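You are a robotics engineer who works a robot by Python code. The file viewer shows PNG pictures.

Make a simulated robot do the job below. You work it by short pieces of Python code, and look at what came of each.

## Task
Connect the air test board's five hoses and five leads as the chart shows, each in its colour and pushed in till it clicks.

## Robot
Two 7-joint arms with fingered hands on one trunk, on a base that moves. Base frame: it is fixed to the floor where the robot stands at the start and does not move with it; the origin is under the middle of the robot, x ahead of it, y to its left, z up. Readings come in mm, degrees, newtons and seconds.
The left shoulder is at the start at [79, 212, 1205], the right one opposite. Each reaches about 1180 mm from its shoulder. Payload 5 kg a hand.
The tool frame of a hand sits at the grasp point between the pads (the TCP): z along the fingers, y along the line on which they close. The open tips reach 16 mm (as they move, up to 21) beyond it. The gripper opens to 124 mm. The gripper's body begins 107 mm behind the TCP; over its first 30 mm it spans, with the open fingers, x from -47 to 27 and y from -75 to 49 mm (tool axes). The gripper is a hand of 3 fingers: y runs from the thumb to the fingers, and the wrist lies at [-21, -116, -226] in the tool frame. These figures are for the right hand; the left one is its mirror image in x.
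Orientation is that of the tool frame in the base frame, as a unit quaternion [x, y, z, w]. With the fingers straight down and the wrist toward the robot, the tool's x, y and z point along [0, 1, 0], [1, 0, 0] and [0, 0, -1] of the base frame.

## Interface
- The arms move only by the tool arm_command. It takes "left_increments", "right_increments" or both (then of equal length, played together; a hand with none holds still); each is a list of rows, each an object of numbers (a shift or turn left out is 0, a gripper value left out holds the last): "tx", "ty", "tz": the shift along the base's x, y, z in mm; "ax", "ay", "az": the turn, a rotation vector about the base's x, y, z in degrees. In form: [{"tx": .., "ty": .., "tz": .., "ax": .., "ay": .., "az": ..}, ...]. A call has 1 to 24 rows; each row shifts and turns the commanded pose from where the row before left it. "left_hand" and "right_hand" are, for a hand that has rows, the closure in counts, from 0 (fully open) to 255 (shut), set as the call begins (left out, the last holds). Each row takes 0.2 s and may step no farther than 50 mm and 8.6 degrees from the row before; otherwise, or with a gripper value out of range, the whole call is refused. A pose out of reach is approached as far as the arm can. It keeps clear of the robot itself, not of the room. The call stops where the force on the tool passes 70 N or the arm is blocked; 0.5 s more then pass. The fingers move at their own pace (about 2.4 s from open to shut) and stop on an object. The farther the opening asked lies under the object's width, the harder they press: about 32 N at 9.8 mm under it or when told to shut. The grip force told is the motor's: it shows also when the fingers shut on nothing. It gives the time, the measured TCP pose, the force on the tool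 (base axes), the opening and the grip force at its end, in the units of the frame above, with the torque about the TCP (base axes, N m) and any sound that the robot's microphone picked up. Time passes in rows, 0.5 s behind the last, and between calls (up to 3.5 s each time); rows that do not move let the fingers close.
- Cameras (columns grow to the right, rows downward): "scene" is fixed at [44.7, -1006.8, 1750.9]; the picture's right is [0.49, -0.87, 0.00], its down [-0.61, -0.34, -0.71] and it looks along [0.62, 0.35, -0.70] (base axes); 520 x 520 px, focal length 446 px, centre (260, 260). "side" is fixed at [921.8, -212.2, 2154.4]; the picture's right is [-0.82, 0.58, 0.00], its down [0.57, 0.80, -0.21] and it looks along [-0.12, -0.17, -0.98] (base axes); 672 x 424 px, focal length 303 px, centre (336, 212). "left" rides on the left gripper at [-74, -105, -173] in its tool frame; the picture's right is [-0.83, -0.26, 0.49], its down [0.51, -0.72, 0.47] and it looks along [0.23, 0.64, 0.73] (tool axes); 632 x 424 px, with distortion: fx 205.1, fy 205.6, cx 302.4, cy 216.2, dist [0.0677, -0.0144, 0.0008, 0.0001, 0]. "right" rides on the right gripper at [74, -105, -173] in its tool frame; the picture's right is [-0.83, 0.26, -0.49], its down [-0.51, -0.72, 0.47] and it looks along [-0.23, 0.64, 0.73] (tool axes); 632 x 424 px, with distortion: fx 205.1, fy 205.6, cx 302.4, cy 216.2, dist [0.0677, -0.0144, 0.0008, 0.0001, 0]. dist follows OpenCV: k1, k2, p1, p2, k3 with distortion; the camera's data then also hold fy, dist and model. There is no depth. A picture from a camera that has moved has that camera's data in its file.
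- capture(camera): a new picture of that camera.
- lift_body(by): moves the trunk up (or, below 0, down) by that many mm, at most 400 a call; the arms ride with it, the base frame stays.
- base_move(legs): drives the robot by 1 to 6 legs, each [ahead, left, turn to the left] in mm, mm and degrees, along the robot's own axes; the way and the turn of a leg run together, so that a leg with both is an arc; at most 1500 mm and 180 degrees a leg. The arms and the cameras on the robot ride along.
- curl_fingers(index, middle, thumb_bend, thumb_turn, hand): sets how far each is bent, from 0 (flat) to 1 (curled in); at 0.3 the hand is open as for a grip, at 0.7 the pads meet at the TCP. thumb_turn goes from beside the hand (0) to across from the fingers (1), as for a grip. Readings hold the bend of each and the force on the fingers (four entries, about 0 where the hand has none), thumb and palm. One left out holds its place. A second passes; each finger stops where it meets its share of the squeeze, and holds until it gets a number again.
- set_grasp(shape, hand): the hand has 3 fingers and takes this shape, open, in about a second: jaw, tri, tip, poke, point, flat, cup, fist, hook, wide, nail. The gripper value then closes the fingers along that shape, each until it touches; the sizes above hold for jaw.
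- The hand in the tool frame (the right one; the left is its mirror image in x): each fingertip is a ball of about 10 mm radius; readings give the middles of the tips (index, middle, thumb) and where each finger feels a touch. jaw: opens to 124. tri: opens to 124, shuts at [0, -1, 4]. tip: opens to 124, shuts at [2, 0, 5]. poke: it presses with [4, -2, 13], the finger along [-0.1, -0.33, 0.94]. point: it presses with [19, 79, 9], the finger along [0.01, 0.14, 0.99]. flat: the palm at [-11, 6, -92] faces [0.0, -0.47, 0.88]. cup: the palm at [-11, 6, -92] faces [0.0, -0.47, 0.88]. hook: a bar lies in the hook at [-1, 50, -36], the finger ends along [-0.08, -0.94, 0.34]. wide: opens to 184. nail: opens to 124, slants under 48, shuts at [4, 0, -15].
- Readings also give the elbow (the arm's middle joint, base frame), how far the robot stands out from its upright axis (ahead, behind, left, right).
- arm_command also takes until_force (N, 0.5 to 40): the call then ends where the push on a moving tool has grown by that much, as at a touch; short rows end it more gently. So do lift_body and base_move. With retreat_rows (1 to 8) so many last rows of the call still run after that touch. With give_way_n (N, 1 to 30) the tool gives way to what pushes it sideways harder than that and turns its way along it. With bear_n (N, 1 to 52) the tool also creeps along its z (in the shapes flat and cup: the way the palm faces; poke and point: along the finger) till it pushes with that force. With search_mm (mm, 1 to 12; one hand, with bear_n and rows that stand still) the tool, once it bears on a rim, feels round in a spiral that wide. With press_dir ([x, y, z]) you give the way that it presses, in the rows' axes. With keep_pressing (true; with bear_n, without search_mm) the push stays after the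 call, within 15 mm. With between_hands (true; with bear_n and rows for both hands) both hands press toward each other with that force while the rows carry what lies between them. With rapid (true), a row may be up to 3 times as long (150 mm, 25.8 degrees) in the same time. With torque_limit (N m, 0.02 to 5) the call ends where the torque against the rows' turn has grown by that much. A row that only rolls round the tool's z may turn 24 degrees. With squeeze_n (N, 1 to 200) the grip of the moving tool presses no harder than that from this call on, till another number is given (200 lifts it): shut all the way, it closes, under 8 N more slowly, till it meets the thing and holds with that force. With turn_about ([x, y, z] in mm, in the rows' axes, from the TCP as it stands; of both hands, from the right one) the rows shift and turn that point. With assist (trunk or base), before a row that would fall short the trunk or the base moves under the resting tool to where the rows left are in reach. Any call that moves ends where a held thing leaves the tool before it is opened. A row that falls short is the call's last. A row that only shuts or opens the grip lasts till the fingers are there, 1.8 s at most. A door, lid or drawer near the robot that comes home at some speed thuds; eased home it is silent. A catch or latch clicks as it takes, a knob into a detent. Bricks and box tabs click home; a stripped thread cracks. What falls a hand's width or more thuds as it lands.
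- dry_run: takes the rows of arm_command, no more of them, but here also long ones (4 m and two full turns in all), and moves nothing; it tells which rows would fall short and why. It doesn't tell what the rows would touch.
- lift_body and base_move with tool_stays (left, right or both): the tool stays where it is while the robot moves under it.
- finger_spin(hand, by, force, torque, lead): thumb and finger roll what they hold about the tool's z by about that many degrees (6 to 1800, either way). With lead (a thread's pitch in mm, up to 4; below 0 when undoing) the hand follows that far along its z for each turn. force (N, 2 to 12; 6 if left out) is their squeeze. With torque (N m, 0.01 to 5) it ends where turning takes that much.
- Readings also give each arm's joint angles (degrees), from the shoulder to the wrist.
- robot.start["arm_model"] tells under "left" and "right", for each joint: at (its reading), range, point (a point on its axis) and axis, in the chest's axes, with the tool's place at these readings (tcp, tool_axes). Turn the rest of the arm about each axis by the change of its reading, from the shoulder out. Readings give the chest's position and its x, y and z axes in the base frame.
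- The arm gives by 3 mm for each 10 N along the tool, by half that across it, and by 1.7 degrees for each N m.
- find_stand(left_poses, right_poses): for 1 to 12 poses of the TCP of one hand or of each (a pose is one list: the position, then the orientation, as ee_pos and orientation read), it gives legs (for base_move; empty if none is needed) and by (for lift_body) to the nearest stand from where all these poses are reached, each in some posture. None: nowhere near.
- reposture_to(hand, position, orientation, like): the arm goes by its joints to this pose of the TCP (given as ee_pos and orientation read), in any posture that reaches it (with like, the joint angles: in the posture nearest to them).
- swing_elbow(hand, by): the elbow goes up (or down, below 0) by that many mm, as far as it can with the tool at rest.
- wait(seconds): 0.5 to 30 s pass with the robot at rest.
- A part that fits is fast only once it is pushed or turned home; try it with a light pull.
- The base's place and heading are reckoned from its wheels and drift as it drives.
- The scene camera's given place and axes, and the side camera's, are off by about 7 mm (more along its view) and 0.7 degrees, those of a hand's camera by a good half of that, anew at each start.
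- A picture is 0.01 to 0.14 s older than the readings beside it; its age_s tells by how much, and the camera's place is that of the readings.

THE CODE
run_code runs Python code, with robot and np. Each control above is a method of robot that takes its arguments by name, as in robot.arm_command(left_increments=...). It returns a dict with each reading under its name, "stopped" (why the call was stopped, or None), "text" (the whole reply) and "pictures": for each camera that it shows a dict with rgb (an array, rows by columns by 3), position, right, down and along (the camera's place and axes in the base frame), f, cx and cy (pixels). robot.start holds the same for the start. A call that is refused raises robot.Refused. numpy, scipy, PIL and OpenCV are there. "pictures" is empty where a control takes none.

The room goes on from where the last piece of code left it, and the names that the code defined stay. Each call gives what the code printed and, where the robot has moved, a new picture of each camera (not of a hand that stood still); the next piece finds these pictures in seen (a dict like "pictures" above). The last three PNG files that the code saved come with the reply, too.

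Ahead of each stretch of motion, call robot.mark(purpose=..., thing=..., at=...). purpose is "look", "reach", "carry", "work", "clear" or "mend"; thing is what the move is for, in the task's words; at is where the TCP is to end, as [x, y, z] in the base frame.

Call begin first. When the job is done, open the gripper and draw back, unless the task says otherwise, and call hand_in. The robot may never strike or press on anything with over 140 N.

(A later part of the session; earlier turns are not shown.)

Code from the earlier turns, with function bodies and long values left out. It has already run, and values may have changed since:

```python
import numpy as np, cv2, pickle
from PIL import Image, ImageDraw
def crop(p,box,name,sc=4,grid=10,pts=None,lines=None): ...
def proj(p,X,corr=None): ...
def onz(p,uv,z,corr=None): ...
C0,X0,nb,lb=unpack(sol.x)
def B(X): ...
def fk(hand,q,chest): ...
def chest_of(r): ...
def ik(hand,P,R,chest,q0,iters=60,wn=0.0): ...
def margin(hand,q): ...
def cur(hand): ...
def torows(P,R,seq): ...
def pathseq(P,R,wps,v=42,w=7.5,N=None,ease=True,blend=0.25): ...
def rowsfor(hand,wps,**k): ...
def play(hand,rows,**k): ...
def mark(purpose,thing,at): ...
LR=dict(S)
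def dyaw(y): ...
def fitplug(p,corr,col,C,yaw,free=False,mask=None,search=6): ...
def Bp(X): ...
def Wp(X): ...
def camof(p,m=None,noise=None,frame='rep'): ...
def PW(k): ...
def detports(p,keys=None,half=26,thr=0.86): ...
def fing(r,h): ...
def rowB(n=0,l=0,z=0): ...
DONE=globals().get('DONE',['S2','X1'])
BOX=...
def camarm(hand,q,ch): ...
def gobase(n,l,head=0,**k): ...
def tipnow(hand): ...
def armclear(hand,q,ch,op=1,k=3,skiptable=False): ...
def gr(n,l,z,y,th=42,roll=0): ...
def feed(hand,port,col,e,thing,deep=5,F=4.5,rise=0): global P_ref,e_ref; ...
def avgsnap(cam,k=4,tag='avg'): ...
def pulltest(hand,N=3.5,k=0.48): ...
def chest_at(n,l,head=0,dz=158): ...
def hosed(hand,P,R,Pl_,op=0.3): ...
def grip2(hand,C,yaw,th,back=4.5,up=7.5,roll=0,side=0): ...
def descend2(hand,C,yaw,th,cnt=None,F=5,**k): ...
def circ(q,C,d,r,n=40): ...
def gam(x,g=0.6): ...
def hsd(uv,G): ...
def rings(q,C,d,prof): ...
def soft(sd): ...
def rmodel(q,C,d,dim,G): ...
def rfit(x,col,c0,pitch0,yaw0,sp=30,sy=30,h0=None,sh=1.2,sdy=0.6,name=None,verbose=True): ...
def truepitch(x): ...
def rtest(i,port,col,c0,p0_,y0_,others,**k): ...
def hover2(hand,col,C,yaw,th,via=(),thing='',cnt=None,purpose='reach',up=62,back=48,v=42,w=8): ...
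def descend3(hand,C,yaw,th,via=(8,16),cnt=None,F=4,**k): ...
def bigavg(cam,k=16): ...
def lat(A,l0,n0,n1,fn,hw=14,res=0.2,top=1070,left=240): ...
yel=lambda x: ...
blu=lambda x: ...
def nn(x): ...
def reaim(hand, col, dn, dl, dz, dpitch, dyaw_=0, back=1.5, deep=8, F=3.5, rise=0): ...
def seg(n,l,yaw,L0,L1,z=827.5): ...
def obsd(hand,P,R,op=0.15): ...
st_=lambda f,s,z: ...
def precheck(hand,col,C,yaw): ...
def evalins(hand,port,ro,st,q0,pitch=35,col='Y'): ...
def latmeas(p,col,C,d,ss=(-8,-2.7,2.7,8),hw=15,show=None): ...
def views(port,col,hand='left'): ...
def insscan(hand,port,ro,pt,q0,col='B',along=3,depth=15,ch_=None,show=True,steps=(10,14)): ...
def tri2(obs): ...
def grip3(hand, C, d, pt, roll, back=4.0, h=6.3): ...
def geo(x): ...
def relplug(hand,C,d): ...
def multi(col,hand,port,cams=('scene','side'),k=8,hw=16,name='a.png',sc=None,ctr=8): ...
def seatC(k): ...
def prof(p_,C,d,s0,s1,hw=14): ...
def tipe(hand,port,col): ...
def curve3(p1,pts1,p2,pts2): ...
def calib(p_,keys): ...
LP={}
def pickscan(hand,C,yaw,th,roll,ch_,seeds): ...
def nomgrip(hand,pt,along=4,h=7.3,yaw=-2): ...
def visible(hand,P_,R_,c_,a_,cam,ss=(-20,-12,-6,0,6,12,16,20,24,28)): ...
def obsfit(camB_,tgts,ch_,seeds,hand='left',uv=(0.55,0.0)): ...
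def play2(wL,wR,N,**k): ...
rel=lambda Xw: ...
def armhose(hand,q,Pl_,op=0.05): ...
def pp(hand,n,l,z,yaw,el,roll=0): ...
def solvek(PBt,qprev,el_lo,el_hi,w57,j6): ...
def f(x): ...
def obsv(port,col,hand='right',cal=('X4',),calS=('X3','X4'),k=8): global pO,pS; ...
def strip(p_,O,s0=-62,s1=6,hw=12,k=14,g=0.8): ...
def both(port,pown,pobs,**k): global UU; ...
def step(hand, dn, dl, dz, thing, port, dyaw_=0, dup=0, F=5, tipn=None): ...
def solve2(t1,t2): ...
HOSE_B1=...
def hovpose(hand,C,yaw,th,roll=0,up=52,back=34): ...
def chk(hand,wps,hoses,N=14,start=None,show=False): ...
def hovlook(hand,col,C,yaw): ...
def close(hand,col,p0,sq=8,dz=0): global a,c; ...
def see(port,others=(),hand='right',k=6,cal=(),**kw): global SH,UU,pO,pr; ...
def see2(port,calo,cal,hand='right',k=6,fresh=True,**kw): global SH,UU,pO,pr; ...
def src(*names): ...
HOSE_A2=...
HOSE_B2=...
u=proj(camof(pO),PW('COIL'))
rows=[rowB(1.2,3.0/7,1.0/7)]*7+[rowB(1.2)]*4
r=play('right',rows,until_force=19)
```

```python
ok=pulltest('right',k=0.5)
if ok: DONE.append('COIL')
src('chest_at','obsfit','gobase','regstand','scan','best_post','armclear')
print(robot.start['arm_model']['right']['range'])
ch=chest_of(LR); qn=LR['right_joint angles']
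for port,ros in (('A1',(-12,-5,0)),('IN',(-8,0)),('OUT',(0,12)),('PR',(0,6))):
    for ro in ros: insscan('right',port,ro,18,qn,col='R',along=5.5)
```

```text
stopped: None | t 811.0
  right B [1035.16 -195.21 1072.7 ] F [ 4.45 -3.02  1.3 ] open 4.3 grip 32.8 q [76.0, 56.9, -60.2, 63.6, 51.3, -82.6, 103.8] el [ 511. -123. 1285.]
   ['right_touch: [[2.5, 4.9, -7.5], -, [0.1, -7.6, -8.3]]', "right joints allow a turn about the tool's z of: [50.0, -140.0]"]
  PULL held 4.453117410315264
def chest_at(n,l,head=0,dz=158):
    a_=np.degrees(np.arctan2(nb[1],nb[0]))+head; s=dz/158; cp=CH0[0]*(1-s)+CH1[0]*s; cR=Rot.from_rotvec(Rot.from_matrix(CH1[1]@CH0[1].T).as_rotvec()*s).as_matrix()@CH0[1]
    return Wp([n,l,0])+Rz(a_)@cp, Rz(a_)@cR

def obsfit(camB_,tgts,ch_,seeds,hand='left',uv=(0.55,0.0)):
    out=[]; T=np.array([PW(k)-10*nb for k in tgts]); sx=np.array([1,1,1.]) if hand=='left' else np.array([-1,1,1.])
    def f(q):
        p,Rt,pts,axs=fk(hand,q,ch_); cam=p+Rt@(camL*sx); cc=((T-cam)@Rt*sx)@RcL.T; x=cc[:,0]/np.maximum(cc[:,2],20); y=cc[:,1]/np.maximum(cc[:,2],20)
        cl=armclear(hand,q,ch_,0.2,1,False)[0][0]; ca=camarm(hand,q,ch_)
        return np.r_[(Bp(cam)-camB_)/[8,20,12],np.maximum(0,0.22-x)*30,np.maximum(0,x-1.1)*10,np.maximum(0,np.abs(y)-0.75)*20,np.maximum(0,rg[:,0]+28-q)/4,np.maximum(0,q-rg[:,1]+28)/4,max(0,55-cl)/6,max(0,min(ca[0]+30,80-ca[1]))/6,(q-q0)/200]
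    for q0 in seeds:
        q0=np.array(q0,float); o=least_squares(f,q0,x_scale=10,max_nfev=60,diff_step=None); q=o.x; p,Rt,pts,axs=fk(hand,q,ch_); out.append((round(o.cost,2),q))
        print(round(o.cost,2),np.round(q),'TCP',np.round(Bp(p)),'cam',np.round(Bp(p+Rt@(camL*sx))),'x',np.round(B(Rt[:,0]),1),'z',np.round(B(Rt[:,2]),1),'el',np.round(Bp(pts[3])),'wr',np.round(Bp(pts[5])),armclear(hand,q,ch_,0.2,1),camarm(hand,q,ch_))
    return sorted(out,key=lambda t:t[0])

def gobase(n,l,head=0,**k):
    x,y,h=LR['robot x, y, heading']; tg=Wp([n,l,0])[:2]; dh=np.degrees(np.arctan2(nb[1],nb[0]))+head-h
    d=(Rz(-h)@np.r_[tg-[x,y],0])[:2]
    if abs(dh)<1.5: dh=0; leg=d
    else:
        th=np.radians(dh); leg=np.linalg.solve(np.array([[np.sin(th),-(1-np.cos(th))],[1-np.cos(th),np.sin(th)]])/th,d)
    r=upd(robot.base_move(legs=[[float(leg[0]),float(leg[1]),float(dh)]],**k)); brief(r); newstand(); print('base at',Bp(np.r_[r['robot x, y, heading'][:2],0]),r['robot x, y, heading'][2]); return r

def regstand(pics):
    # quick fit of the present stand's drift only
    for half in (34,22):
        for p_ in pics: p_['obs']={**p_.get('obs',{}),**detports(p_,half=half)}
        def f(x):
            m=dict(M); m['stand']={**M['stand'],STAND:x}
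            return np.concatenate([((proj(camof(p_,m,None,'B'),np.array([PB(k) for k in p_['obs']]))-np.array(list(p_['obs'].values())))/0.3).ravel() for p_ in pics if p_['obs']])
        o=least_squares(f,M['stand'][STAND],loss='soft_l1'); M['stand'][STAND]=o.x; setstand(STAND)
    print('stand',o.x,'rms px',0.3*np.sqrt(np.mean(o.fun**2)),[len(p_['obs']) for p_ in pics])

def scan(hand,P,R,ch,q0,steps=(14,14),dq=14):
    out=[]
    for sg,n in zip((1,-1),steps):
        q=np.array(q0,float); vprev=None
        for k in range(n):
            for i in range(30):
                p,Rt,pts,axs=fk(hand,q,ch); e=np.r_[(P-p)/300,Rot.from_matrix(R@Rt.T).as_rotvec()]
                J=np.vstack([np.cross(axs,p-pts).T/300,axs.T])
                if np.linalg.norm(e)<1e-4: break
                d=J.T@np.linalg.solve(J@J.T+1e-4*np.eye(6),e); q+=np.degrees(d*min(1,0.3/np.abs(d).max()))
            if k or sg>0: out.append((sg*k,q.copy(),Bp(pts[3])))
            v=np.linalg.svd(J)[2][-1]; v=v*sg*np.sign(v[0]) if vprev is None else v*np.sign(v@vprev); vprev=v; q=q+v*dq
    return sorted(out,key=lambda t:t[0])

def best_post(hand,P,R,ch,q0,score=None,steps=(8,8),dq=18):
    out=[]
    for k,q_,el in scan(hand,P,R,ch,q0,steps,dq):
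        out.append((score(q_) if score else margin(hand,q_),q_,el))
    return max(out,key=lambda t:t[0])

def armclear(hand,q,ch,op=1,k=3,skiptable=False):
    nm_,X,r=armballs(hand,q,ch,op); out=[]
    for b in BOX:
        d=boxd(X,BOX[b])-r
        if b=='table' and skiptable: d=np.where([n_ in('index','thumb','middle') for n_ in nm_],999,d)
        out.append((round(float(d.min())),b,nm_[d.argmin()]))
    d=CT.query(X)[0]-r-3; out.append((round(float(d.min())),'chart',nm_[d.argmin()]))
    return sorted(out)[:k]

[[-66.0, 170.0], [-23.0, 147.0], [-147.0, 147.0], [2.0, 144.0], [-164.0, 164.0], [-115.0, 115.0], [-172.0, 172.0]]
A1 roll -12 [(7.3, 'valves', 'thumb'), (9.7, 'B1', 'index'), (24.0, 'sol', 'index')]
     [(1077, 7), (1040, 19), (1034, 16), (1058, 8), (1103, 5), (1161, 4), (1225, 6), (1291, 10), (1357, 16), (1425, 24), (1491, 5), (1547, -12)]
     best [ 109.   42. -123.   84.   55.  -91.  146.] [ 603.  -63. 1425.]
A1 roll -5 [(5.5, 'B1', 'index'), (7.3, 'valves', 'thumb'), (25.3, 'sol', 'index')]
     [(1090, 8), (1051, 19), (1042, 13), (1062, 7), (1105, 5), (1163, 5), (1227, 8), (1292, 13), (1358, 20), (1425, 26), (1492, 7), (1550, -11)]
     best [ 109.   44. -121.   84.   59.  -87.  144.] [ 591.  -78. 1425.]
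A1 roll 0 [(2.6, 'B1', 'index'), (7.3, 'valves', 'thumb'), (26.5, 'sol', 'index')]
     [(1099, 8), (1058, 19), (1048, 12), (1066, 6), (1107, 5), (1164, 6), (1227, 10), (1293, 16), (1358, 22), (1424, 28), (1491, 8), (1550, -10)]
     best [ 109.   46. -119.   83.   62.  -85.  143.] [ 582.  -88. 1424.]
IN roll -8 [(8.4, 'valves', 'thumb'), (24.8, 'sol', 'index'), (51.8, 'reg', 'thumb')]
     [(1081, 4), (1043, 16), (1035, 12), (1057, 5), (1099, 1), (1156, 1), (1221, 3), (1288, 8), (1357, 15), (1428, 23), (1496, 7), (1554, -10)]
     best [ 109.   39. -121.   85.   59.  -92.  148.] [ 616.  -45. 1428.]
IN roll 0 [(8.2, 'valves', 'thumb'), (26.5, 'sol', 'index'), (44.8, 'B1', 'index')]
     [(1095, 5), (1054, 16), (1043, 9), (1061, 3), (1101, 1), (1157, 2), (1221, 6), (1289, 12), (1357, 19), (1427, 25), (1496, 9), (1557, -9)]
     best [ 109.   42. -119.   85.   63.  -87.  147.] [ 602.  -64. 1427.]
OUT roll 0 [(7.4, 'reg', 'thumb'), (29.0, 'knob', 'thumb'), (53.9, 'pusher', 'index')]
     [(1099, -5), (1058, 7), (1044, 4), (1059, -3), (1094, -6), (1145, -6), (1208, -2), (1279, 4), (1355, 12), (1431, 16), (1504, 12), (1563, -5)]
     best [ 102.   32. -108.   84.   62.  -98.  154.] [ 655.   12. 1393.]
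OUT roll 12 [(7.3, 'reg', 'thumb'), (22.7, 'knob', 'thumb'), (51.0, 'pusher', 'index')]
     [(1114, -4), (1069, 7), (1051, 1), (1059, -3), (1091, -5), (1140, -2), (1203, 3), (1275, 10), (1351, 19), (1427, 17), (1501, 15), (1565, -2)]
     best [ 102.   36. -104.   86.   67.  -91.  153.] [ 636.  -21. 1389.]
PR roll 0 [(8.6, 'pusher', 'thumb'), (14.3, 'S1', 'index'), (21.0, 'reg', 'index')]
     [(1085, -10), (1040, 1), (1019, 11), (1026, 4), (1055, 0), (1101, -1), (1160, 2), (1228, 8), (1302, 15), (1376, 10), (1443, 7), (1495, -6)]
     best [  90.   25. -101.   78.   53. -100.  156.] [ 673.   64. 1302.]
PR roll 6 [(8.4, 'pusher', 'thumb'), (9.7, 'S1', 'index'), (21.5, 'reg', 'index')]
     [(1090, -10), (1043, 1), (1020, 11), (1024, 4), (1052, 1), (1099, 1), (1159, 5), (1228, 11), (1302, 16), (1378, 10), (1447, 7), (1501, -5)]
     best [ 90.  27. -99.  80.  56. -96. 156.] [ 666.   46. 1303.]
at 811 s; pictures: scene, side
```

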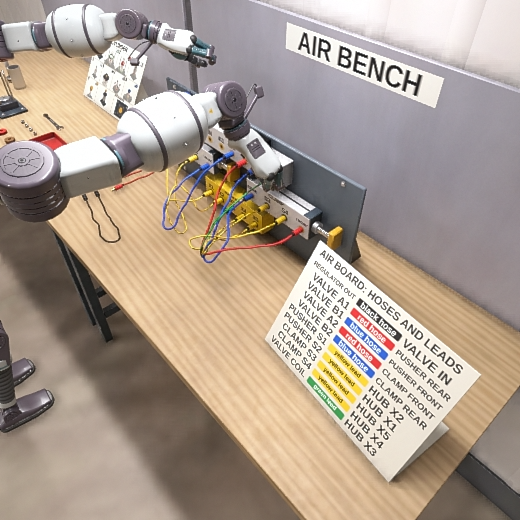

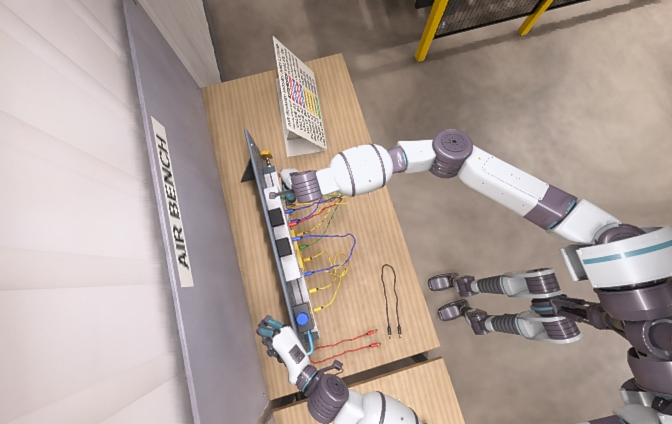

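```python
for L in (680,760):
    ch_=chest_at(220,L); print('==== base l',L)
    for port,ro in (('A1',-18),('IN',-12),('OUT',8),('PR',2)):
        insscan('right',port,ro,18,qn,col='R',along=5.5,ch_=ch_)
    seeds=[[60,85,-88,95,130,-30,-100],[60,75,-90,85,123,-20,-18],[48,82,-88,119,0,-37,124]]
    for k_,th,ro in (('R1b',22,0),('R1a',22,0),('Ka',22,-10),('Kb',22,10)):
        print(k_,pickscan('right',*LP[k_],th,ro,ch_,seeds))
ps=avgsnap('scene',4,'s'); pside=avgsnap('side',4,'sd')
crop(pside,(270,230,470,424),'a.png',5); crop(ps,(0,90,200,260),'b.png',5)
```

```text
==== base l 680
A1 roll -18 [(7.3, 'valves', 'thumb'), (13.4, 'B1', 'index'), (23.1, 'sol', 'index')]
     [(1113, 22), (1077, 31), (1070, 35), (1092, 28), (1136, 25), (1192, 24), (1248, 26), (1302, 28), (1355, 33), (1409, 21), (1462, 0), (1507, -19)]
     best [ 52.  13.  19.  71. -48. -76.  67.] [ 576.  343. 1070.]
IN roll -12 [(8.5, 'valves', 'thumb'), (24.4, 'sol', 'index'), (46.8, 'reg', 'thumb')]
     [(1110, 18), (1073, 28), (1065, 28), (1086, 22), (1131, 19), (1187, 19), (1246, 22), (1303, 25), (1358, 30), (1415, 23), (1472, 2), (1522, -17)]
     best [ 103.   53. -114.   75.   46.  -82.  131.] [ 541.  102. 1387.]
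OUT roll 8 [(7.3, 'reg', 'thumb'), (24.7, 'knob', 'thumb'), (52.0, 'pusher', 'index')]
     [(1119, 11), (1077, 18), (1063, 11), (1077, 7), (1115, 7), (1170, 9), (1233, 14), (1296, 21), (1358, 28), (1421, 30), (1485, 10), (1545, -8)]
     best [ 102.   51. -107.   81.   62.  -83.  136.] [ 555.  115. 1390.]
PR roll 2 [(8.6, 'pusher', 'thumb'), (12.8, 'S1', 'index'), (21.1, 'reg', 'index')]
     [(1072, 5), (1030, 15), (1015, 18), (1030, 13), (1068, 11), (1122, 12), (1185, 15), (1251, 21), (1316, 28), (1382, 22), (1446, 7), (1499, -11)]
     best [  90.   44. -101.   80.   50.  -87.  144.] [ 591.  157. 1317.]
R1b [(0, [80, 38, -109, 49, 140, -78, -90], [602, 196, 1243]), (0, [82, 37, -114, 49, 144, -77, -91], [607, 199, 1252])]
R1a [(5, [76, 40, -98, 56, 133, -72, -78], [585, 183, 1225]), (5, [78, 40, -103, 56, 137, -71, -79], [591, 185, 1236])]
Ka [(26, [-2, 32, -1, 110, 33, -46, 27], [195, 210, 970]), (26, [10, 60, -33, 110, 16, -32, 73], [267, 59, 1123])]
Kb [(22, [11, 58, -27, 110, 48, -49, 50], [274, 65, 1113]), (22, [17, 63, -36, 110, 48, -45, 56], [293, 47, 1148])]
==== base l 760
A1 roll -18 [(7.3, 'valves', 'thumb'), (13.4, 'B1', 'index'), (23.1, 'sol', 'index')]
     [(1146, 28), (1109, 35), (1098, 42), (1115, 36), (1154, 33), (1203, 33), (1255, 34), (1304, 37), (1351, 41), (1399, 20), (1446, -1), (1484, -21)]
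     best [ 54.  22.  16.  62. -40. -73.  70.] [ 571.  356. 1099.]
IN roll -12 [(8.5, 'valves', 'thumb'), (24.4, 'sol', 'index'), (46.8, 'reg', 'thumb')]
     [(1138, 24), (1100, 33), (1089, 35), (1106, 29), (1147, 27), (1199, 27), (1254, 29), (1306, 33), (1356, 37), (1407, 22), (1459, 2), (1503, -18)]
     best [ 55.  15.  23.  67. -43. -77.  65.] [ 589.  409. 1091.]
OUT roll 8 [(7.3, 'reg', 'thumb'), (24.7, 'knob', 'thumb'), (52.0, 'pusher', 'index')]
     [(1135, 17), (1093, 22), (1079, 15), (1093, 12), (1130, 12), (1184, 15), (1243, 20), (1302, 26), (1359, 32), (1416, 30), (1476, 9), (1531, -10)]
     best [ 102.   54. -107.   76.   62.  -79.  129.] [ 533.  175. 1388.]
PR roll 2 [(8.6, 'pusher', 'thumb'), (12.8, 'S1', 'index'), (21.1, 'reg', 'index')]
     [(1078, 10), (1037, 20), (1024, 22), (1040, 17), (1079, 16), (1135, 17), (1196, 21), (1258, 26), (1319, 32), (1380, 26), (1440, 6), (1491, -13)]
     best [  89.   49. -100.   77.   50.  -83.  138.] [ 564.  208. 1319.]
R1b [(0, [82, 37, -119, 38, 150, -83, -100], [608, 281, 1249]), (0, [80, 38, -114, 38, 145, -84, -98], [602, 278, 1241])]
R1a [(5, [83, 40, -118, 49, 150, -74, -91], [599, 263, 1263]), (5, [85, 39, -123, 49, 154, -73, -92], [604, 267, 1270])]
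Ka [(26, [10, 68, -35, 105, 21, -22, 74], [265, 109, 1178]), (12, [88, 72, -130, 105, 152, 24, -34], [391, 97, 1322])]
Kb [(22, [14, 69, -34, 105, 59, -38, 45], [277, 106, 1188]), (22, [20, 71, -42, 105, 59, -35, 48], [289, 99, 1209])]
at 811 s; pictures: a.png, b.png
```

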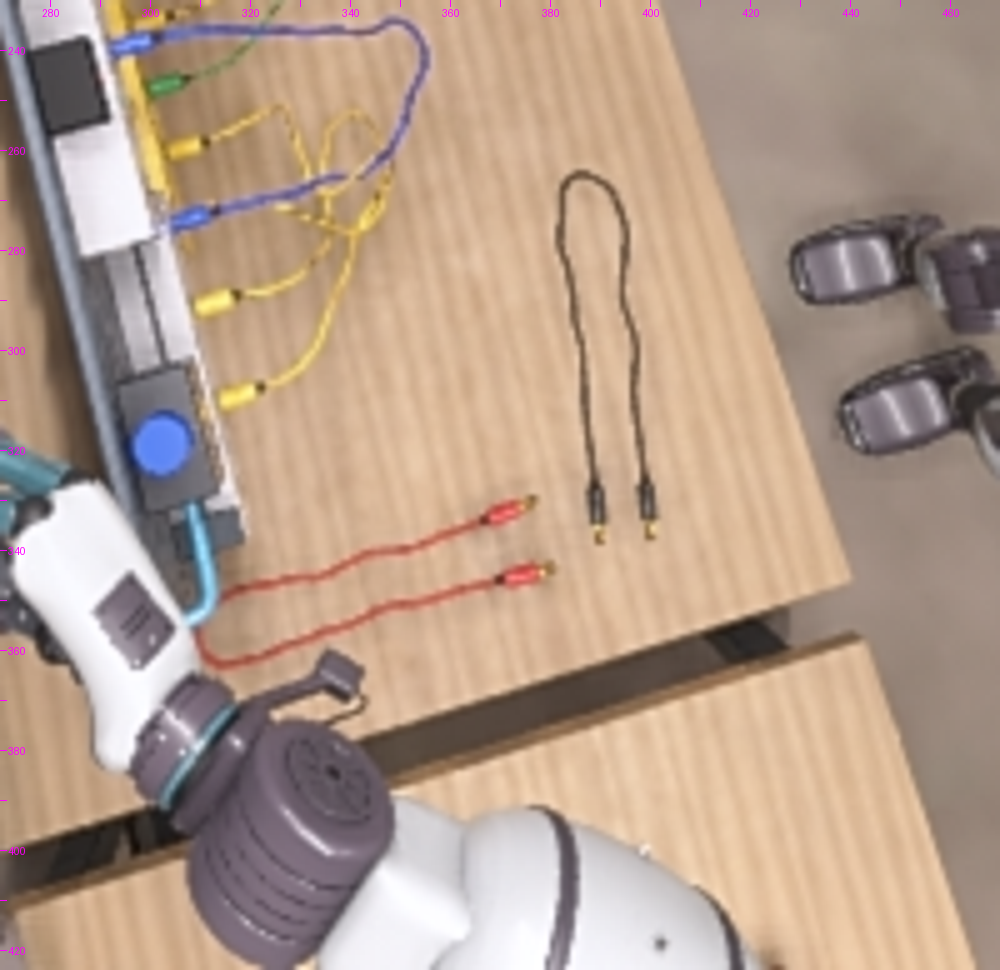

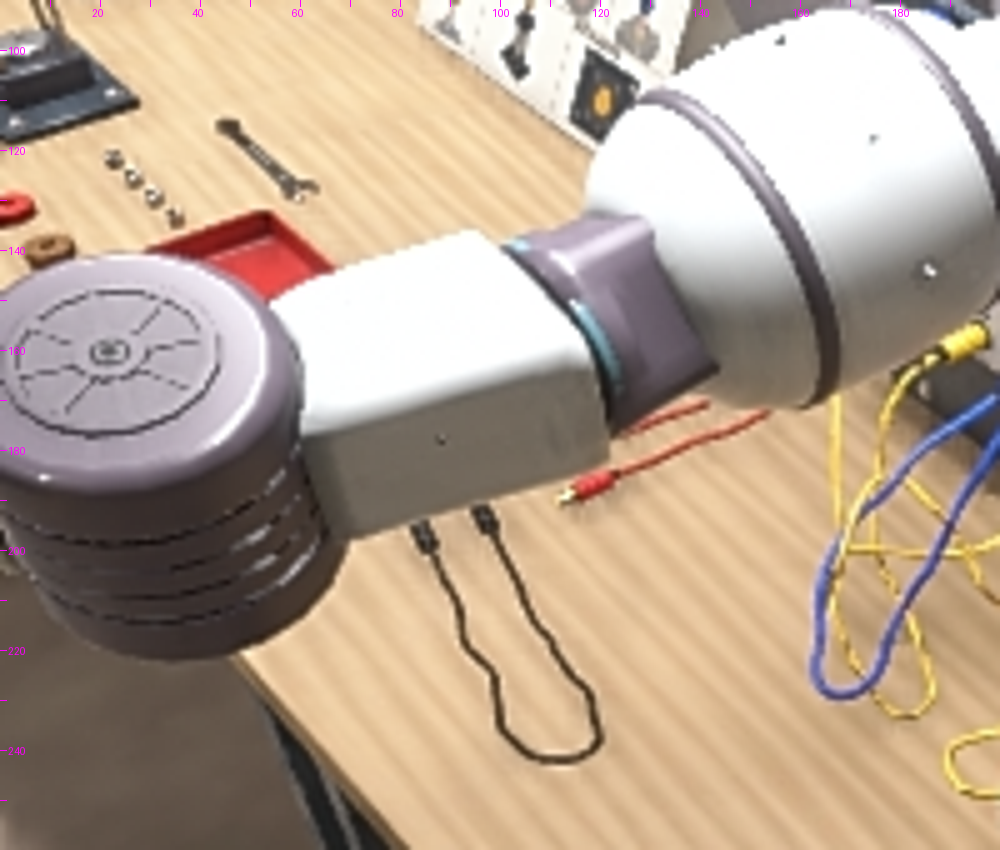

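```python
print(BOX)
for k_ in ('R1a','R1b','Ka','Kb'):
    C_,y_,s=fitplug(camof(pside),None,k_[0],*LP[k_],search=6); print(k_,Bp(LP[k_][0]),LP[k_][1],Bp(C_),round(y_),round(s,2))
def twinline(k_): 
    C,y=LP[k_]; d=B(dyaw(y)); return np.array([Bp(C)+13.5*d,Bp(C)-13.5*d])
for L in (448,600,720):
  ch_=chest_at(220,L); print('== base',L)
  for k_,tw in (('R1b','R1a'),('R1a','R1b')):
    for th in (4,12,20):
      for ro in ((-6,0,8) if k_=='R1b' else (0,10)):
        P_,R_=grip2('right',*LP[k_],th,back=4.5,up=5.8,roll=ro); q,e=ik('right',P_,R_,ch_,np.array([75,60,-98,70,135,-50,-95.]),80,0.0)
        print(k_,th,ro,'twin',hosed('right',P_,R_,twinline(tw),0.5)[0]-4,np.round(q),round(e,1),round(margin('right',q)),[x for x in armclear('right',q,ch_,0.3,6,True) if x[2] not in('index','thumb','middle')][:2],camarm('right',q,ch_))
```

```text
{'plate': ((1100, 1112), (-475, 342), (820, 1158)), 'valves': ((1050, 1100), (-255, 78), (1058, 1128)), 'sol': ((1058, 1100), (-195, 5), (1128, 1148)), 'reg': ((1050, 1100), (167, 243), (1052, 1128)), 'knob': ((1056, 1094), (186, 224), (1128, 1160)), 'pusher': ((1050, 1100), (45, 295), (958, 1028)), 'clamp': ((1050, 1100), (-365, -115), (958, 1028)), 'hub': ((1050, 1100), (-185, 95), (855, 925)), 'pad2': ((1055, 1095), (-445, -365), (960, 1025)), 'table': ((600, 1325), (-942, 495), (700, 820)), 'wall': ((1325, 1400), (-942, 900), (700, 1700))}
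R1a [872.52 390.85 827.5 ] 174.86393306182717 [865.58 366.46 827.5 ] 182 0.89
R1b [872.92 341.2  827.5 ] 181.5594549049636 [866.24 366.63 827.5 ] 189 0.88
Ka [794.25 354.12 827.5 ] 79.35216862991867 [787.24 379.45 827.5 ] 79 0.85
Kb [753.64 363.64 827.5 ] 82.32613021155458 [746.66 389.27 827.5 ] 81 0.84
== base 448
R1b 4 -6 twin 1 [  78.   37. -102.   74.  130.  -47.  -79.] 0.0 34 [(61, 'pusher', 'fore0'), (63, 'reg', 'fore0')] (49, 96)
R1b 4 0 twin -3 [  81.   35. -106.   76.  124.  -46.  -71.] 0.0 40 [(62, 'pusher', 'fore0'), (62, 'reg', 'fore0')] (47, 97)
R1b 4 8 twin -7 [  85.   33. -111.   77.  117.  -46.  -62.] 0.0 36 [(63, 'reg', 'fore0'), (65, 'pusher', 'fore0')] (45, 98)
R1b 12 -6 twin 1 [  78.   33. -102.   68.  134.  -56.  -78.] 0.0 30 [(32, 'pusher', 'fore0'), (37, 'reg', 'fore0')] (63, 87)
R1b 12 0 twin -3 [  80.   32. -105.   69.  129.  -55.  -72.] 0.0 35 [(33, 'pusher', 'fore0'), (34, 'reg', 'fore0')] (61, 88)
R1b 12 8 twin -6 [  84.   30. -109.   71.  122.  -54.  -63.] 0.0 38 [(35, 'pusher', 'fore0'), (35, 'reg', 'fore0')] (59, 90)
R1b 20 -6 twin 1 [  77.   29. -102.   60.  137.  -65.  -77.] 0.0 27 [(5, 'pusher', 'fore0'), (16, 'reg', 'fore0')] (76, 76)
R1b 20 0 twin -2 [  80.   29. -104.   61.  133.  -63.  -72.] 0.0 31 [(5, 'pusher', 'fore0'), (11, 'reg', 'fore0')] (74, 78)
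R1b 20 8 twin -7 [  82.   27. -108.   63.  127.  -63.  -64.] 0.0 37 [(7, 'pusher', 'fore0'), (9, 'reg', 'fore0')] (71, 81)
R1a 4 0 twin -3 [  83.   33. -109.   79.  121.  -38.  -60.] 0.0 38 [(70, 'table', 'palm'), (76, 'pusher', 'fore0')] (32, 103)
R1a 4 10 twin 5 [  88.   29. -115.   79.  112.  -41.  -48.] 0.0 32 [(64, 'table', 'palm'), (76, 'pusher', 'fore0')] (30, 103)
R1a 12 0 twin -4 [  81.   30. -106.   72.  127.  -47.  -62.] 0.0 37 [(47, 'pusher', 'fore0'), (51, 'reg', 'fore0')] (47, 97)
R1a 12 10 twin 4 [  85.   27. -112.   72.  120.  -49.  -51.] 0.0 35 [(46, 'pusher', 'fore0'), (61, 'reg', 'fore0')] (45, 98)
R1a 20 0 twin -4 [  80.   27. -105.   65.  133.  -56.  -63.] 0.0 31 [(19, 'pusher', 'fore0'), (28, 'reg', 'fore0')] (61, 88)
R1a 20 10 twin 3 [  83.   25. -110.   65.  126.  -57.  -53.] 0.0 37 [(17, 'pusher', 'fore0'), (36, 'reg', 'fore0')] (58, 91)
== base 600
R1b 4 -6 twin 1 [ 77.  46. -99.  70. 134. -56. -91.] 0.0 30 [(61, 'pusher', 'fore0'), (63, 'reg', 'fore0')] (61, 88)
R1b 4 0 twin -3 [  80.   45. -103.   72.  128.  -54.  -85.] 0.0 36 [(62, 'pusher', 'fore0'), (62, 'reg', 'fore0')] (60, 89)
R1b 4 8 twin -7 [  84.   44. -108.   75.  120.  -52.  -76.] 0.0 39 [(63, 'reg', 'fore0'), (65, 'pusher', 'fore0')] (58, 91)
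R1b 12 -6 twin 1 [  77.   42. -100.   63.  136.  -65.  -89.] 0.0 28 [(32, 'pusher', 'fore0'), (37, 'reg', 'fore0')] (74, 78)
R1b 12 0 twin -3 [  79.   42. -103.   65.  131.  -63.  -83.] 0.0 33 [(33, 'pusher', 'fore0'), (34, 'reg', 'fore0')] (73, 79)
R1b 12 8 twin -6 [  83.   41. -107.   68.  125.  -60.  -75.] 0.0 39 [(35, 'pusher', 'fore0'), (35, 'reg', 'fore0')] (70, 82)
R1b 20 -6 twin 1 [  77.   37. -101.   54.  139.  -74.  -87.] 0.0 25 [(5, 'pusher', 'fore0'), (16, 'reg', 'fore0')] (85, 65)
R1b 20 0 twin -2 [  79.   37. -104.   57.  135.  -71.  -82.] 0.0 29 [(5, 'pusher', 'fore0'), (11, 'reg', 'fore0')] (84, 67)
R1b 20 8 twin -7 [  82.   37. -107.   60.  129.  -69.  -75.] 0.0 35 [(7, 'pusher', 'fore0'), (9, 'reg', 'fore0')] (81, 71)
R1a 4 0 twin -3 [  81.   44. -105.   77.  126.  -46.  -74.] 0.0 38 [(70, 'table', 'palm'), (76, 'pusher', 'fore0')] (47, 97)
R1a 4 10 twin 5 [  86.   41. -112.   79.  116.  -46.  -62.] 0.0 35 [(64, 'table', 'palm'), (76, 'pusher', 'fore0')] (45, 98)
R1a 12 0 twin -4 [  80.   41. -104.   70.  131.  -55.  -74.] 0.0 33 [(47, 'pusher', 'fore0'), (51, 'reg', 'fore0')] (61, 88)
R1a 12 10 twin 4 [  84.   39. -110.   72.  122.  -54.  -63.] 0.0 37 [(46, 'pusher', 'fore0'), (61, 'reg', 'fore0')] (58, 90)
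R1a 20 0 twin -4 [  79.   37. -104.   63.  135.  -63.  -74.] 0.0 29 [(19, 'pusher', 'fore0'), (28, 'reg', 'fore0')] (74, 78)
R1a 20 10 twin 3 [  83.   35. -109.   65.  127.  -62.  -64.] 0.0 37 [(17, 'pusher', 'fore0'), (36, 'reg', 'fore0')] (70, 81)
== base 720
R1b 4 -6 twin 1 [  75.   50.  -98.   61.  137.  -66. -101.] 0.0 27 [(61, 'pusher', 'fore0'), (63, 'reg', 'fore0')] (69, 83)
R1b 4 0 twin -3 [  78.   50. -101.   64.  132.  -62.  -96.] 0.0 32 [(62, 'pusher', 'fore0'), (62, 'reg', 'fore0')] (68, 84)
R1b 4 8 twin -7 [  82.   50. -105.   68.  124.  -59.  -88.] 0.0 40 [(63, 'reg', 'fore0'), (65, 'pusher', 'fore0')] (66, 85)
R1b 12 -6 twin 1 [ 76.  45. -99.  52. 139. -74. -99.] 0.0 25 [(32, 'pusher', 'fore0'), (37, 'reg', 'fore0')] (80, 71)
R1b 12 0 twin -3 [  78.   46. -102.   56.  134.  -71.  -93.] 0.0 30 [(33, 'pusher', 'fore0'), (34, 'reg', 'fore0')] (79, 73)
R1b 12 8 twin -6 [  81.   46. -106.   61.  127.  -67.  -86.] 0.0 37 [(35, 'pusher', 'fore0'), (35, 'reg', 'fore0')] (78, 74)
R1b 20 -6 twin 1 [  76.   39. -100.   42.  140.  -84.  -97.] 0.0 24 [(5, 'pusher', 'fore0'), (16, 'reg', 'fore0')] (90, 59)
R1b 20 0 twin -2 [  78.   40. -103.   47.  136.  -80.  -92.] 0.0 28 [(5, 'pusher', 'fore0'), (11, 'reg', 'fore0')] (89, 60)
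R1b 20 8 twin -7 [  80.   41. -106.   52.  130.  -76.  -85.] 0.0 34 [(7, 'pusher', 'fore0'), (9, 'reg', 'fore0')] (88, 62)
R1a 4 0 twin -3 [  79.   50. -102.   71.  130.  -54.  -85.] 0.0 34 [(70, 'table', 'palm'), (76, 'pusher', 'fore0')] (59, 90)
R1a 4 10 twin 5 [  84.   49. -109.   74.  120.  -52.  -74.] 0.0 38 [(64, 'table', 'palm'), (76, 'pusher', 'fore0')] (57, 91)
R1a 12 0 twin -4 [  78.   46. -102.   64.  133.  -62.  -84.] 0.0 31 [(47, 'pusher', 'fore0'), (51, 'reg', 'fore0')] (72, 80)
R1a 12 10 twin 4 [  83.   45. -108.   67.  125.  -60.  -74.] 0.0 39 [(46, 'pusher', 'fore0'), (61, 'reg', 'fore0')] (69, 82)
R1a 20 0 twin -4 [  78.   42. -103.   55.  136.  -71.  -83.] 0.0 28 [(19, 'pusher', 'fore0'), (28, 'reg', 'fore0')] (84, 68)
R1a 20 10 twin 3 [  82.   41. -108.   59.  129.  -68.  -74.] 0.0 35 [(17, 'pusher', 'fore0'), (36, 'reg', 'fore0')] (80, 71)
at 811 s; pictures: none, as the robot has not moved
```

```python
LP['R1a']=(Wp([865,416,827.5]),177); LP['R1b']=(Wp([866,366.5,827.5]),184); LP['Ka']=(Wp([787,379.4,827.5]),79); LP['Kb']=(Wp([746.7,389.3,827.5]),81.5)
crop(ps,(0,0,230,170),'a.png',5); crop(pside,(230,300,470,424),'b.png',4)
pl=avgsnap('left',2,'l')
qs=camof(ps)
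print(Bp(onz(qs,(129,127),820)),Bp(onz(qs,(84,95),820)),Bp(onz(qs,(139,122),820)))
print(np.round(LR['left_joint angles']), Bp(cur('left')[0]))
P_,R_,pts,axs=fk('left',np.array(LR['left_joint angles']),ch); print(np.round(Bp(pts)), B(R_[:,0]),B(R_[:,1]),B(R_[:,2]))
```

```text
[1117.08  738.8   820.  ] [1114.03 1152.18  820.  ] [1172.31  749.48  820.  ]
[ 84.   6. -68.  54.  88. -22. -65.] [1188.25  211.36 1219.  ]
[[ 230.  574. 1373.]
 [ 230.  658. 1373.]
 [ 369.  672. 1340.]
 [ 699.  671. 1273.]
 [ 824.  595. 1279.]
 [1036.  386. 1320.]
 [1069.  344. 1307.]] [0.67 0.32 0.67] [ 0.   -0.9   0.43] [ 0.74 -0.29 -0.61]
at 811 s; pictures: a.png, b.png
```

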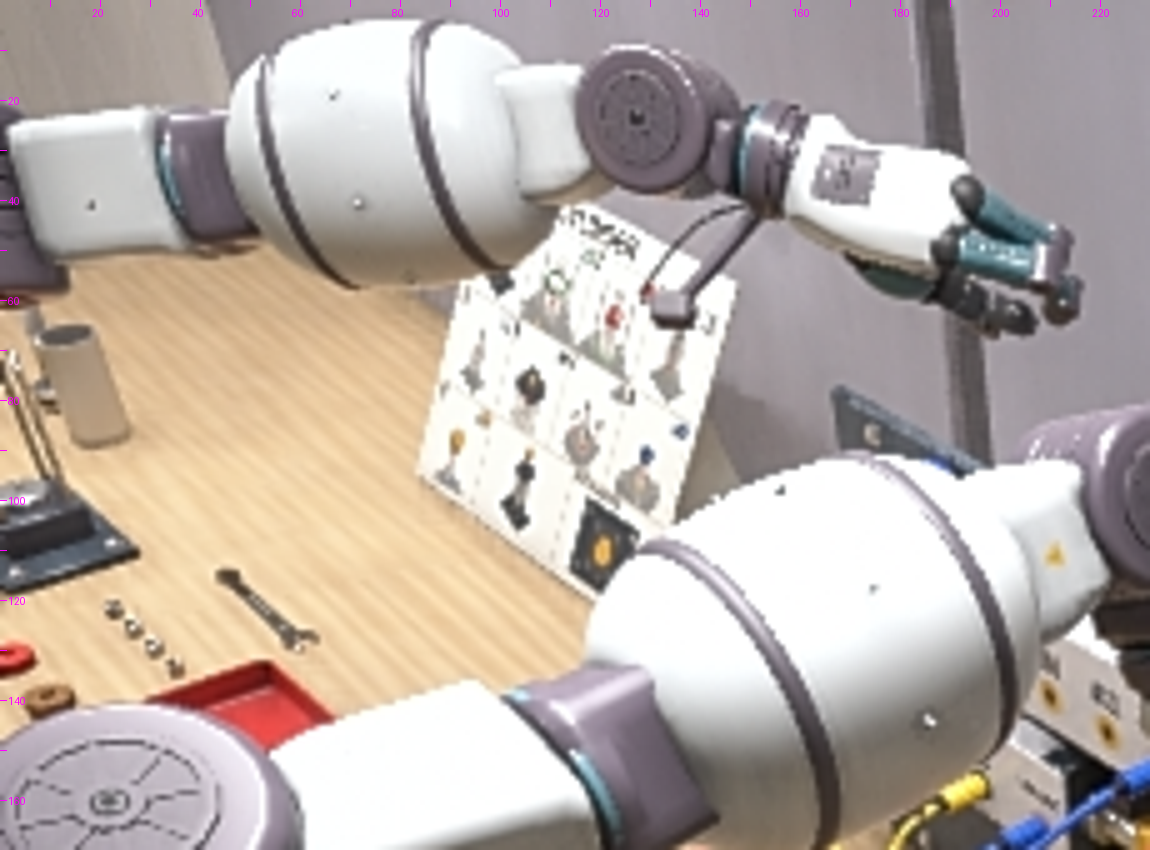

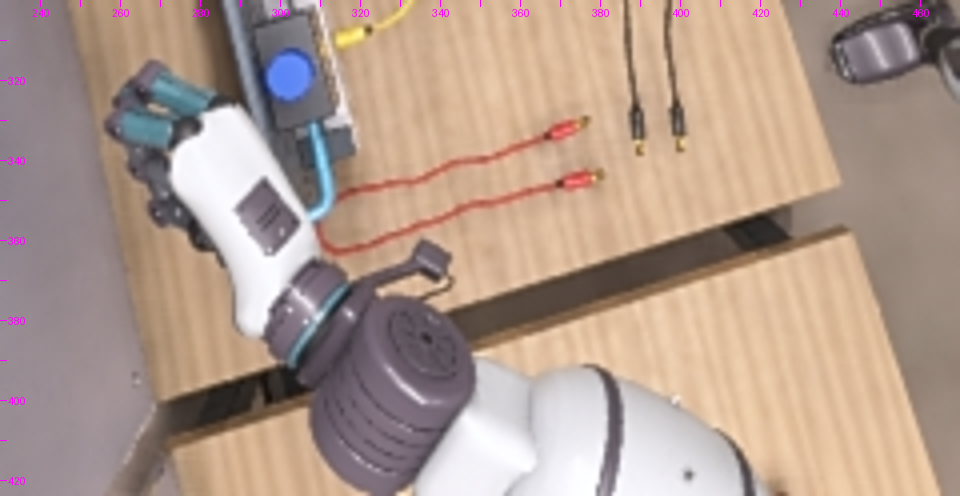

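```python
BOX['card2']=((1110,1260),(735,1160),(820,1110))
LB=660; chN=chest_at(220,LB)
ql=np.array(LR['left_joint angles'])
for cam_ in ((1012,542,1230),(1012,545,1120),(1012,560,1080)):
    print(cam_); o_=obsfit(np.array(cam_,float),['PR','OUT','IN','A1'],chN,[ql])
# right hand picks at the new stand
for th in (10,14,18):
    for ro in (-14,-8):
        P_,R_=grip2('right',*LP['R1b'],th,back=4.5,up=6.2,roll=ro); q,e=ik('right',P_,R_,chN,np.array([70,55,-90,70,135,-55,-95.]),80,0.0)
        print('R1b',th,ro,'twin',hosed('right',P_,R_,twinline('R1a'),0.5)[0]-4,np.round(q),round(e,1),round(margin('right',q)),[x for x in armclear('right',q,chN,0.3,6,True) if x[2] not in('index','thumb','middle')][:2],camarm('right',q,chN))
for pt in (8,14):
    insscan('right','PR',2,pt,qn,col='R',along=5.5,ch_=chN); insscan('right','A1',-16,pt,qn,col='R',along=5.5,ch_=chN)
```

```text
(1012, 542, 1230)
0.0 [ 86.   5. -71.  53.  89. -24. -70.] TCP [1185.  414. 1217.] cam [1012.  542. 1230.] x [0.6 0.2 0.7] z [ 0.8 -0.3 -0.6] el [ 700.  875. 1289.] wr [1033.  586. 1328.] [(91, 'plate', 'index')] (8, 107)
(1012, 545, 1120)
4.67 [ 77.   5. -68.  52.  91. -20. -73.] TCP [1178.  423. 1109.] cam [1001.  544. 1129.] x [0.7 0.3 0.6] z [ 0.7 -0.3 -0.6] el [ 682.  873. 1220.] wr [1029.  597. 1220.] [(41, 'plate', 'index')] (1, 108)
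(1012, 560, 1080)
6.43 [ 75.   6. -68.  53.  91. -19. -71.] TCP [1172.  439. 1073.] cam [ 992.  556. 1099.] x [0.7 0.3 0.6] z [ 0.7 -0.3 -0.7] el [ 675.  885. 1202.] wr [1024.  611. 1187.] [(53, 'plate', 'index')] (-1, 108)
R1b 10 -14 twin 7 [ 71.  44. -91.  58. 139. -73. -98.] 0.0 25 [(39, 'pusher', 'fore0'), (49, 'reg', 'fore0')] (79, 73)
R1b 10 -8 twin 3 [ 73.  44. -93.  62. 134. -69. -93.] 0.0 30 [(40, 'pusher', 'fore0'), (45, 'reg', 'fore0')] (77, 75)
R1b 14 -14 twin 7 [ 71.  41. -91.  54. 139. -77. -97.] 0.0 25 [(25, 'pusher', 'fore0'), (39, 'reg', 'fore0')] (84, 67)
R1b 14 -8 twin 3 [ 73.  42. -94.  58. 134. -73. -92.] 0.0 30 [(26, 'pusher', 'fore0'), (33, 'reg', 'fore0')] (83, 69)
R1b 18 -14 twin 7 [ 71.  39. -92.  49. 140. -82. -96.] 0.0 24 [(11, 'pusher', 'fore0'), (31, 'reg', 'fore0')] (89, 61)
R1b 18 -8 twin 3 [ 73.  40. -95.  53. 135. -78. -91.] 0.0 29 [(13, 'pusher', 'fore0'), (24, 'reg', 'fore0')] (88, 62)
PR roll 2 [(7.4, 'pusher', 'thumb'), (8.0, 'reg', 'palm'), (12.7, 'S1', 'index')]
     [(1092, 6), (1054, 16), (1041, 11), (1054, 6), (1087, 4), (1136, 5), (1194, 9), (1256, 15), (1321, 23), (1384, 26), (1444, 7), (1492, -11)]
     best [  96.   38. -111.   74.   64.  -88.  138.] [ 623.  175. 1353.]
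A1 roll -16 [(5.4, 'valves', 'thumb'), (11.9, 'B1', 'index'), (19.1, 'sol', 'index')]
     [(1138, 22), (1106, 31), (1099, 26), (1117, 20), (1155, 17), (1204, 17), (1257, 19), (1310, 22), (1362, 27), (1415, 20), (1464, 0), (1504, -19)]
     best [ 59.   8.  26.  65. -59. -80.  61.] [ 616.  363. 1106.]
PR roll 2 [(8.1, 'pusher', 'thumb'), (12.8, 'S1', 'index'), (16.7, 'reg', 'index')]
     [(1079, 4), (1038, 15), (1024, 15), (1038, 9), (1074, 7), (1126, 8), (1187, 12), (1252, 18), (1318, 25), (1384, 26), (1447, 7), (1498, -11)]
     best [  96.   40. -111.   78.   59.  -86.  144.] [ 613.  161. 1351.]
A1 roll -16 [(6.6, 'valves', 'thumb'), (12.1, 'B1', 'index'), (21.9, 'sol', 'index')]
     [(1122, 21), (1086, 30), (1079, 30), (1100, 23), (1142, 20), (1195, 20), (1251, 22), (1306, 25), (1359, 30), (1413, 21), (1467, 0), (1511, -18)]
     best [ 54.  12.  18.  69. -48. -81.  66.] [ 587.  330. 1080.]
at 811 s; pictures: none, as the robot has not moved
```

```python
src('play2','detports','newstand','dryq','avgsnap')
P,R=cur('right')
P1=P-R[:,2]*18-nb*14; P2=P1-R[:,2]*10-nb*55-lb*2
out_=[(P1,R),(P2,R)]
trav=[gr(850,-170,1120,18,18,12),gr(770,-20,1100,62,18,4)]
o=chk('right',out_+trav,[HOSE_B1,HOSE_A2,HOSE_B2],N=12,show=True)
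print(LR['robot x, y, heading'],Bp(np.r_[LR['robot x, y, heading'][:2],0]),[k for k in LR if 'stand' in k or 'out' in k])
```

```text
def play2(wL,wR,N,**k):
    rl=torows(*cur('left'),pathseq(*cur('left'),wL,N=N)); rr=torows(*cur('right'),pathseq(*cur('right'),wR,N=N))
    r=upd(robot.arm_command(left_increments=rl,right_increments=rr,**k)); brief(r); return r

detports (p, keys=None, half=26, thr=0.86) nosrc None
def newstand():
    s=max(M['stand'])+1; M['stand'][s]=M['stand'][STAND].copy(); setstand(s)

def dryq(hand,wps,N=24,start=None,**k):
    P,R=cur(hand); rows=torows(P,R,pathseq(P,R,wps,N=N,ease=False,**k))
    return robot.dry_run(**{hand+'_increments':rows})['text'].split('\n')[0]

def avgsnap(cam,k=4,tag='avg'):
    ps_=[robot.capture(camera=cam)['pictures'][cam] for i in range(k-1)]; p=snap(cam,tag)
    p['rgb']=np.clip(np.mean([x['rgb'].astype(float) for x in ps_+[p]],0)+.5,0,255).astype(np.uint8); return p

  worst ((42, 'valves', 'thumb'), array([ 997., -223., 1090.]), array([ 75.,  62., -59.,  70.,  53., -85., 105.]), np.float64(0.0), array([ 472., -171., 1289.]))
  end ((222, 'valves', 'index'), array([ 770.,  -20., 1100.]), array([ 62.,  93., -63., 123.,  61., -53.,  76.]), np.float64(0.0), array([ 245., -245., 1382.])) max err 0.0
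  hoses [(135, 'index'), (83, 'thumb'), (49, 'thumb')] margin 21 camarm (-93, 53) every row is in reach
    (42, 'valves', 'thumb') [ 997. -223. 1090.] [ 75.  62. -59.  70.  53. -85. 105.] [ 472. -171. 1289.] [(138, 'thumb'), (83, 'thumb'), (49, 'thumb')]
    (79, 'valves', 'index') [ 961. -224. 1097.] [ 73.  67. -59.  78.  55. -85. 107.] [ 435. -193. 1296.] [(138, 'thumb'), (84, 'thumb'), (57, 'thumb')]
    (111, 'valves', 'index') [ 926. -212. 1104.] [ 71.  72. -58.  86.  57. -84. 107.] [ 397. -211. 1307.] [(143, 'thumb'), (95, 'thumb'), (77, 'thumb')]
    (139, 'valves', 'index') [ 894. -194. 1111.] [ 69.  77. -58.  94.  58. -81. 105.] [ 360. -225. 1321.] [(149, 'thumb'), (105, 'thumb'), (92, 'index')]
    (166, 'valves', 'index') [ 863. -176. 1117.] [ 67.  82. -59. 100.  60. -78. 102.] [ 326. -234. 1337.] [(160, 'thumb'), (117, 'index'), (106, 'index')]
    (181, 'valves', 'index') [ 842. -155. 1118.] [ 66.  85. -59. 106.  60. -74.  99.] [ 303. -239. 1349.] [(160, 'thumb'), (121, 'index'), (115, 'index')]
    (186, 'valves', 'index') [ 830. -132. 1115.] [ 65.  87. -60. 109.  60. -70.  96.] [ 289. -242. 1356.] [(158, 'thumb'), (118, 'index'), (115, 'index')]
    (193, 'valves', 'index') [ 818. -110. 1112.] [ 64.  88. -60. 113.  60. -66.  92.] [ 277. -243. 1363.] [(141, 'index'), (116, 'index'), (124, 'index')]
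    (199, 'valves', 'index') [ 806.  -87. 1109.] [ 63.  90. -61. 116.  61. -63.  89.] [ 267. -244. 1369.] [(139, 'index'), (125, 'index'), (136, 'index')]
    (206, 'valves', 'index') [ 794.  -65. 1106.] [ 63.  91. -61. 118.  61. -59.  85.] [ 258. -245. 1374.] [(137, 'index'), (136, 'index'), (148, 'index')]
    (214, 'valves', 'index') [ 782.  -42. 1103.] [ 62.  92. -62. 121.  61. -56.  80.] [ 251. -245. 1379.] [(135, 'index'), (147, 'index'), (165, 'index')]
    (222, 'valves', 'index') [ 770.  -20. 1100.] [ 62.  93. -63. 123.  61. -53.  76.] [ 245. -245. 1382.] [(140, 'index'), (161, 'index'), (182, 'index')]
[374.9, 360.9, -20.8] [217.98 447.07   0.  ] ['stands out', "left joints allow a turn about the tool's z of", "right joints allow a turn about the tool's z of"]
at 811 s; pictures: scene, side
```

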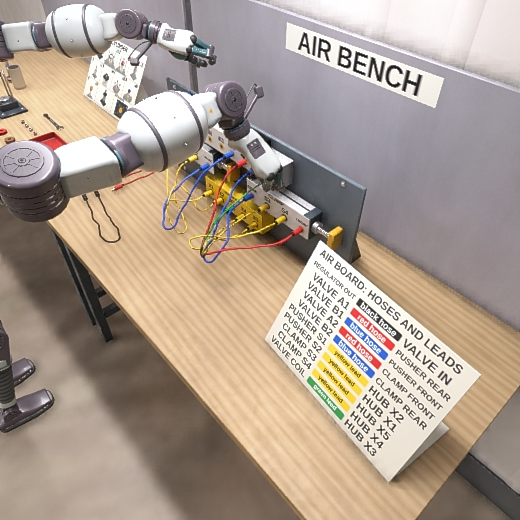

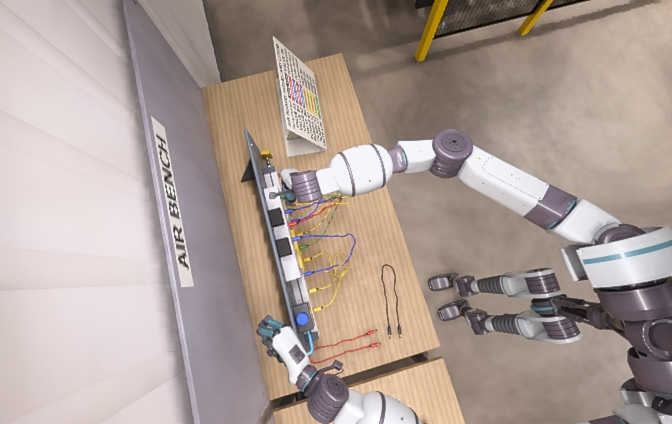

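```python
mark('clear','green lead in VALVE COIL',P2)
r=play('right',[rowB(1.5,-1.0),rowB(0)]+torows(P,R,pathseq(P,R,out_,v=16)),right_hand=218,until_force=12)
if not r['stopped']:
    mark('reach','second red hose plug (for PUSHER REAR)',grip2('right',*LP['R1b'],13,roll=-12)[0])
    r=play('right',rowsfor('right',trav,v=42,w=8))
    r=gobase(220,640)
    p1=avgsnap('right',3,'reg'); print(detports(p1,keys=['PR','OUT','IN','A1'],half=34))
    Image.fromarray(p1['rgb']).save('a.png')
```

```text
stopped: None | t 815.2
  right B [ 956.85 -203.79 1101.2 ] F [ 0.13 -0.91 -0.5 ] open 18.3 grip 0.0 q [71.4, 67.6, -57.3, 79.0, 54.7, -85.7, 107.8] el [ 433. -171. 1297.]
   ["right joints allow a turn about the tool's z of: [90.0, -80.0]"]
stopped: None | t 817.6
  right B [ 775.76    1.52 1099.3 ] F [-0.37 -0.14 -0.3 ] open 18.2 grip 0.0 q [59.4, 93.0, -60.4, 122.9, 61.3, -52.8, 75.7] el [ 251. -223. 1384.]
   ["right joints allow a turn about the tool's z of: [110.0, -220.0]"]
stopped: None | t 820.4
  right B [ 776.35  198.07 1099.5 ] F [ 0.15  1.02 -0.7 ] open 18.2 grip 0.1 q [59.4, 93.0, -60.3, 122.8, 61.5, -52.7, 75.6] el [ 252.  -21. 1382.]
  left B [1194.13  429.57 1219.4 ] F [0.1  1.43 0.4 ] open 23.9 grip 0.1 q [84.6, 5.6, -68.4, 54.3, 88.0, -22.5, -64.5] el [ 710.  895. 1274.]
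base at [225.16 645.68   0.  ] -20.8
{'PR': array([219.34, 157.81]), 'OUT': array([252.29, 113.44]), 'IN': array([334.41, 119.95]), 'A1': array([359.68, 121.55])}
at 820 s; pictures: scene, right, left, side, a.png
```

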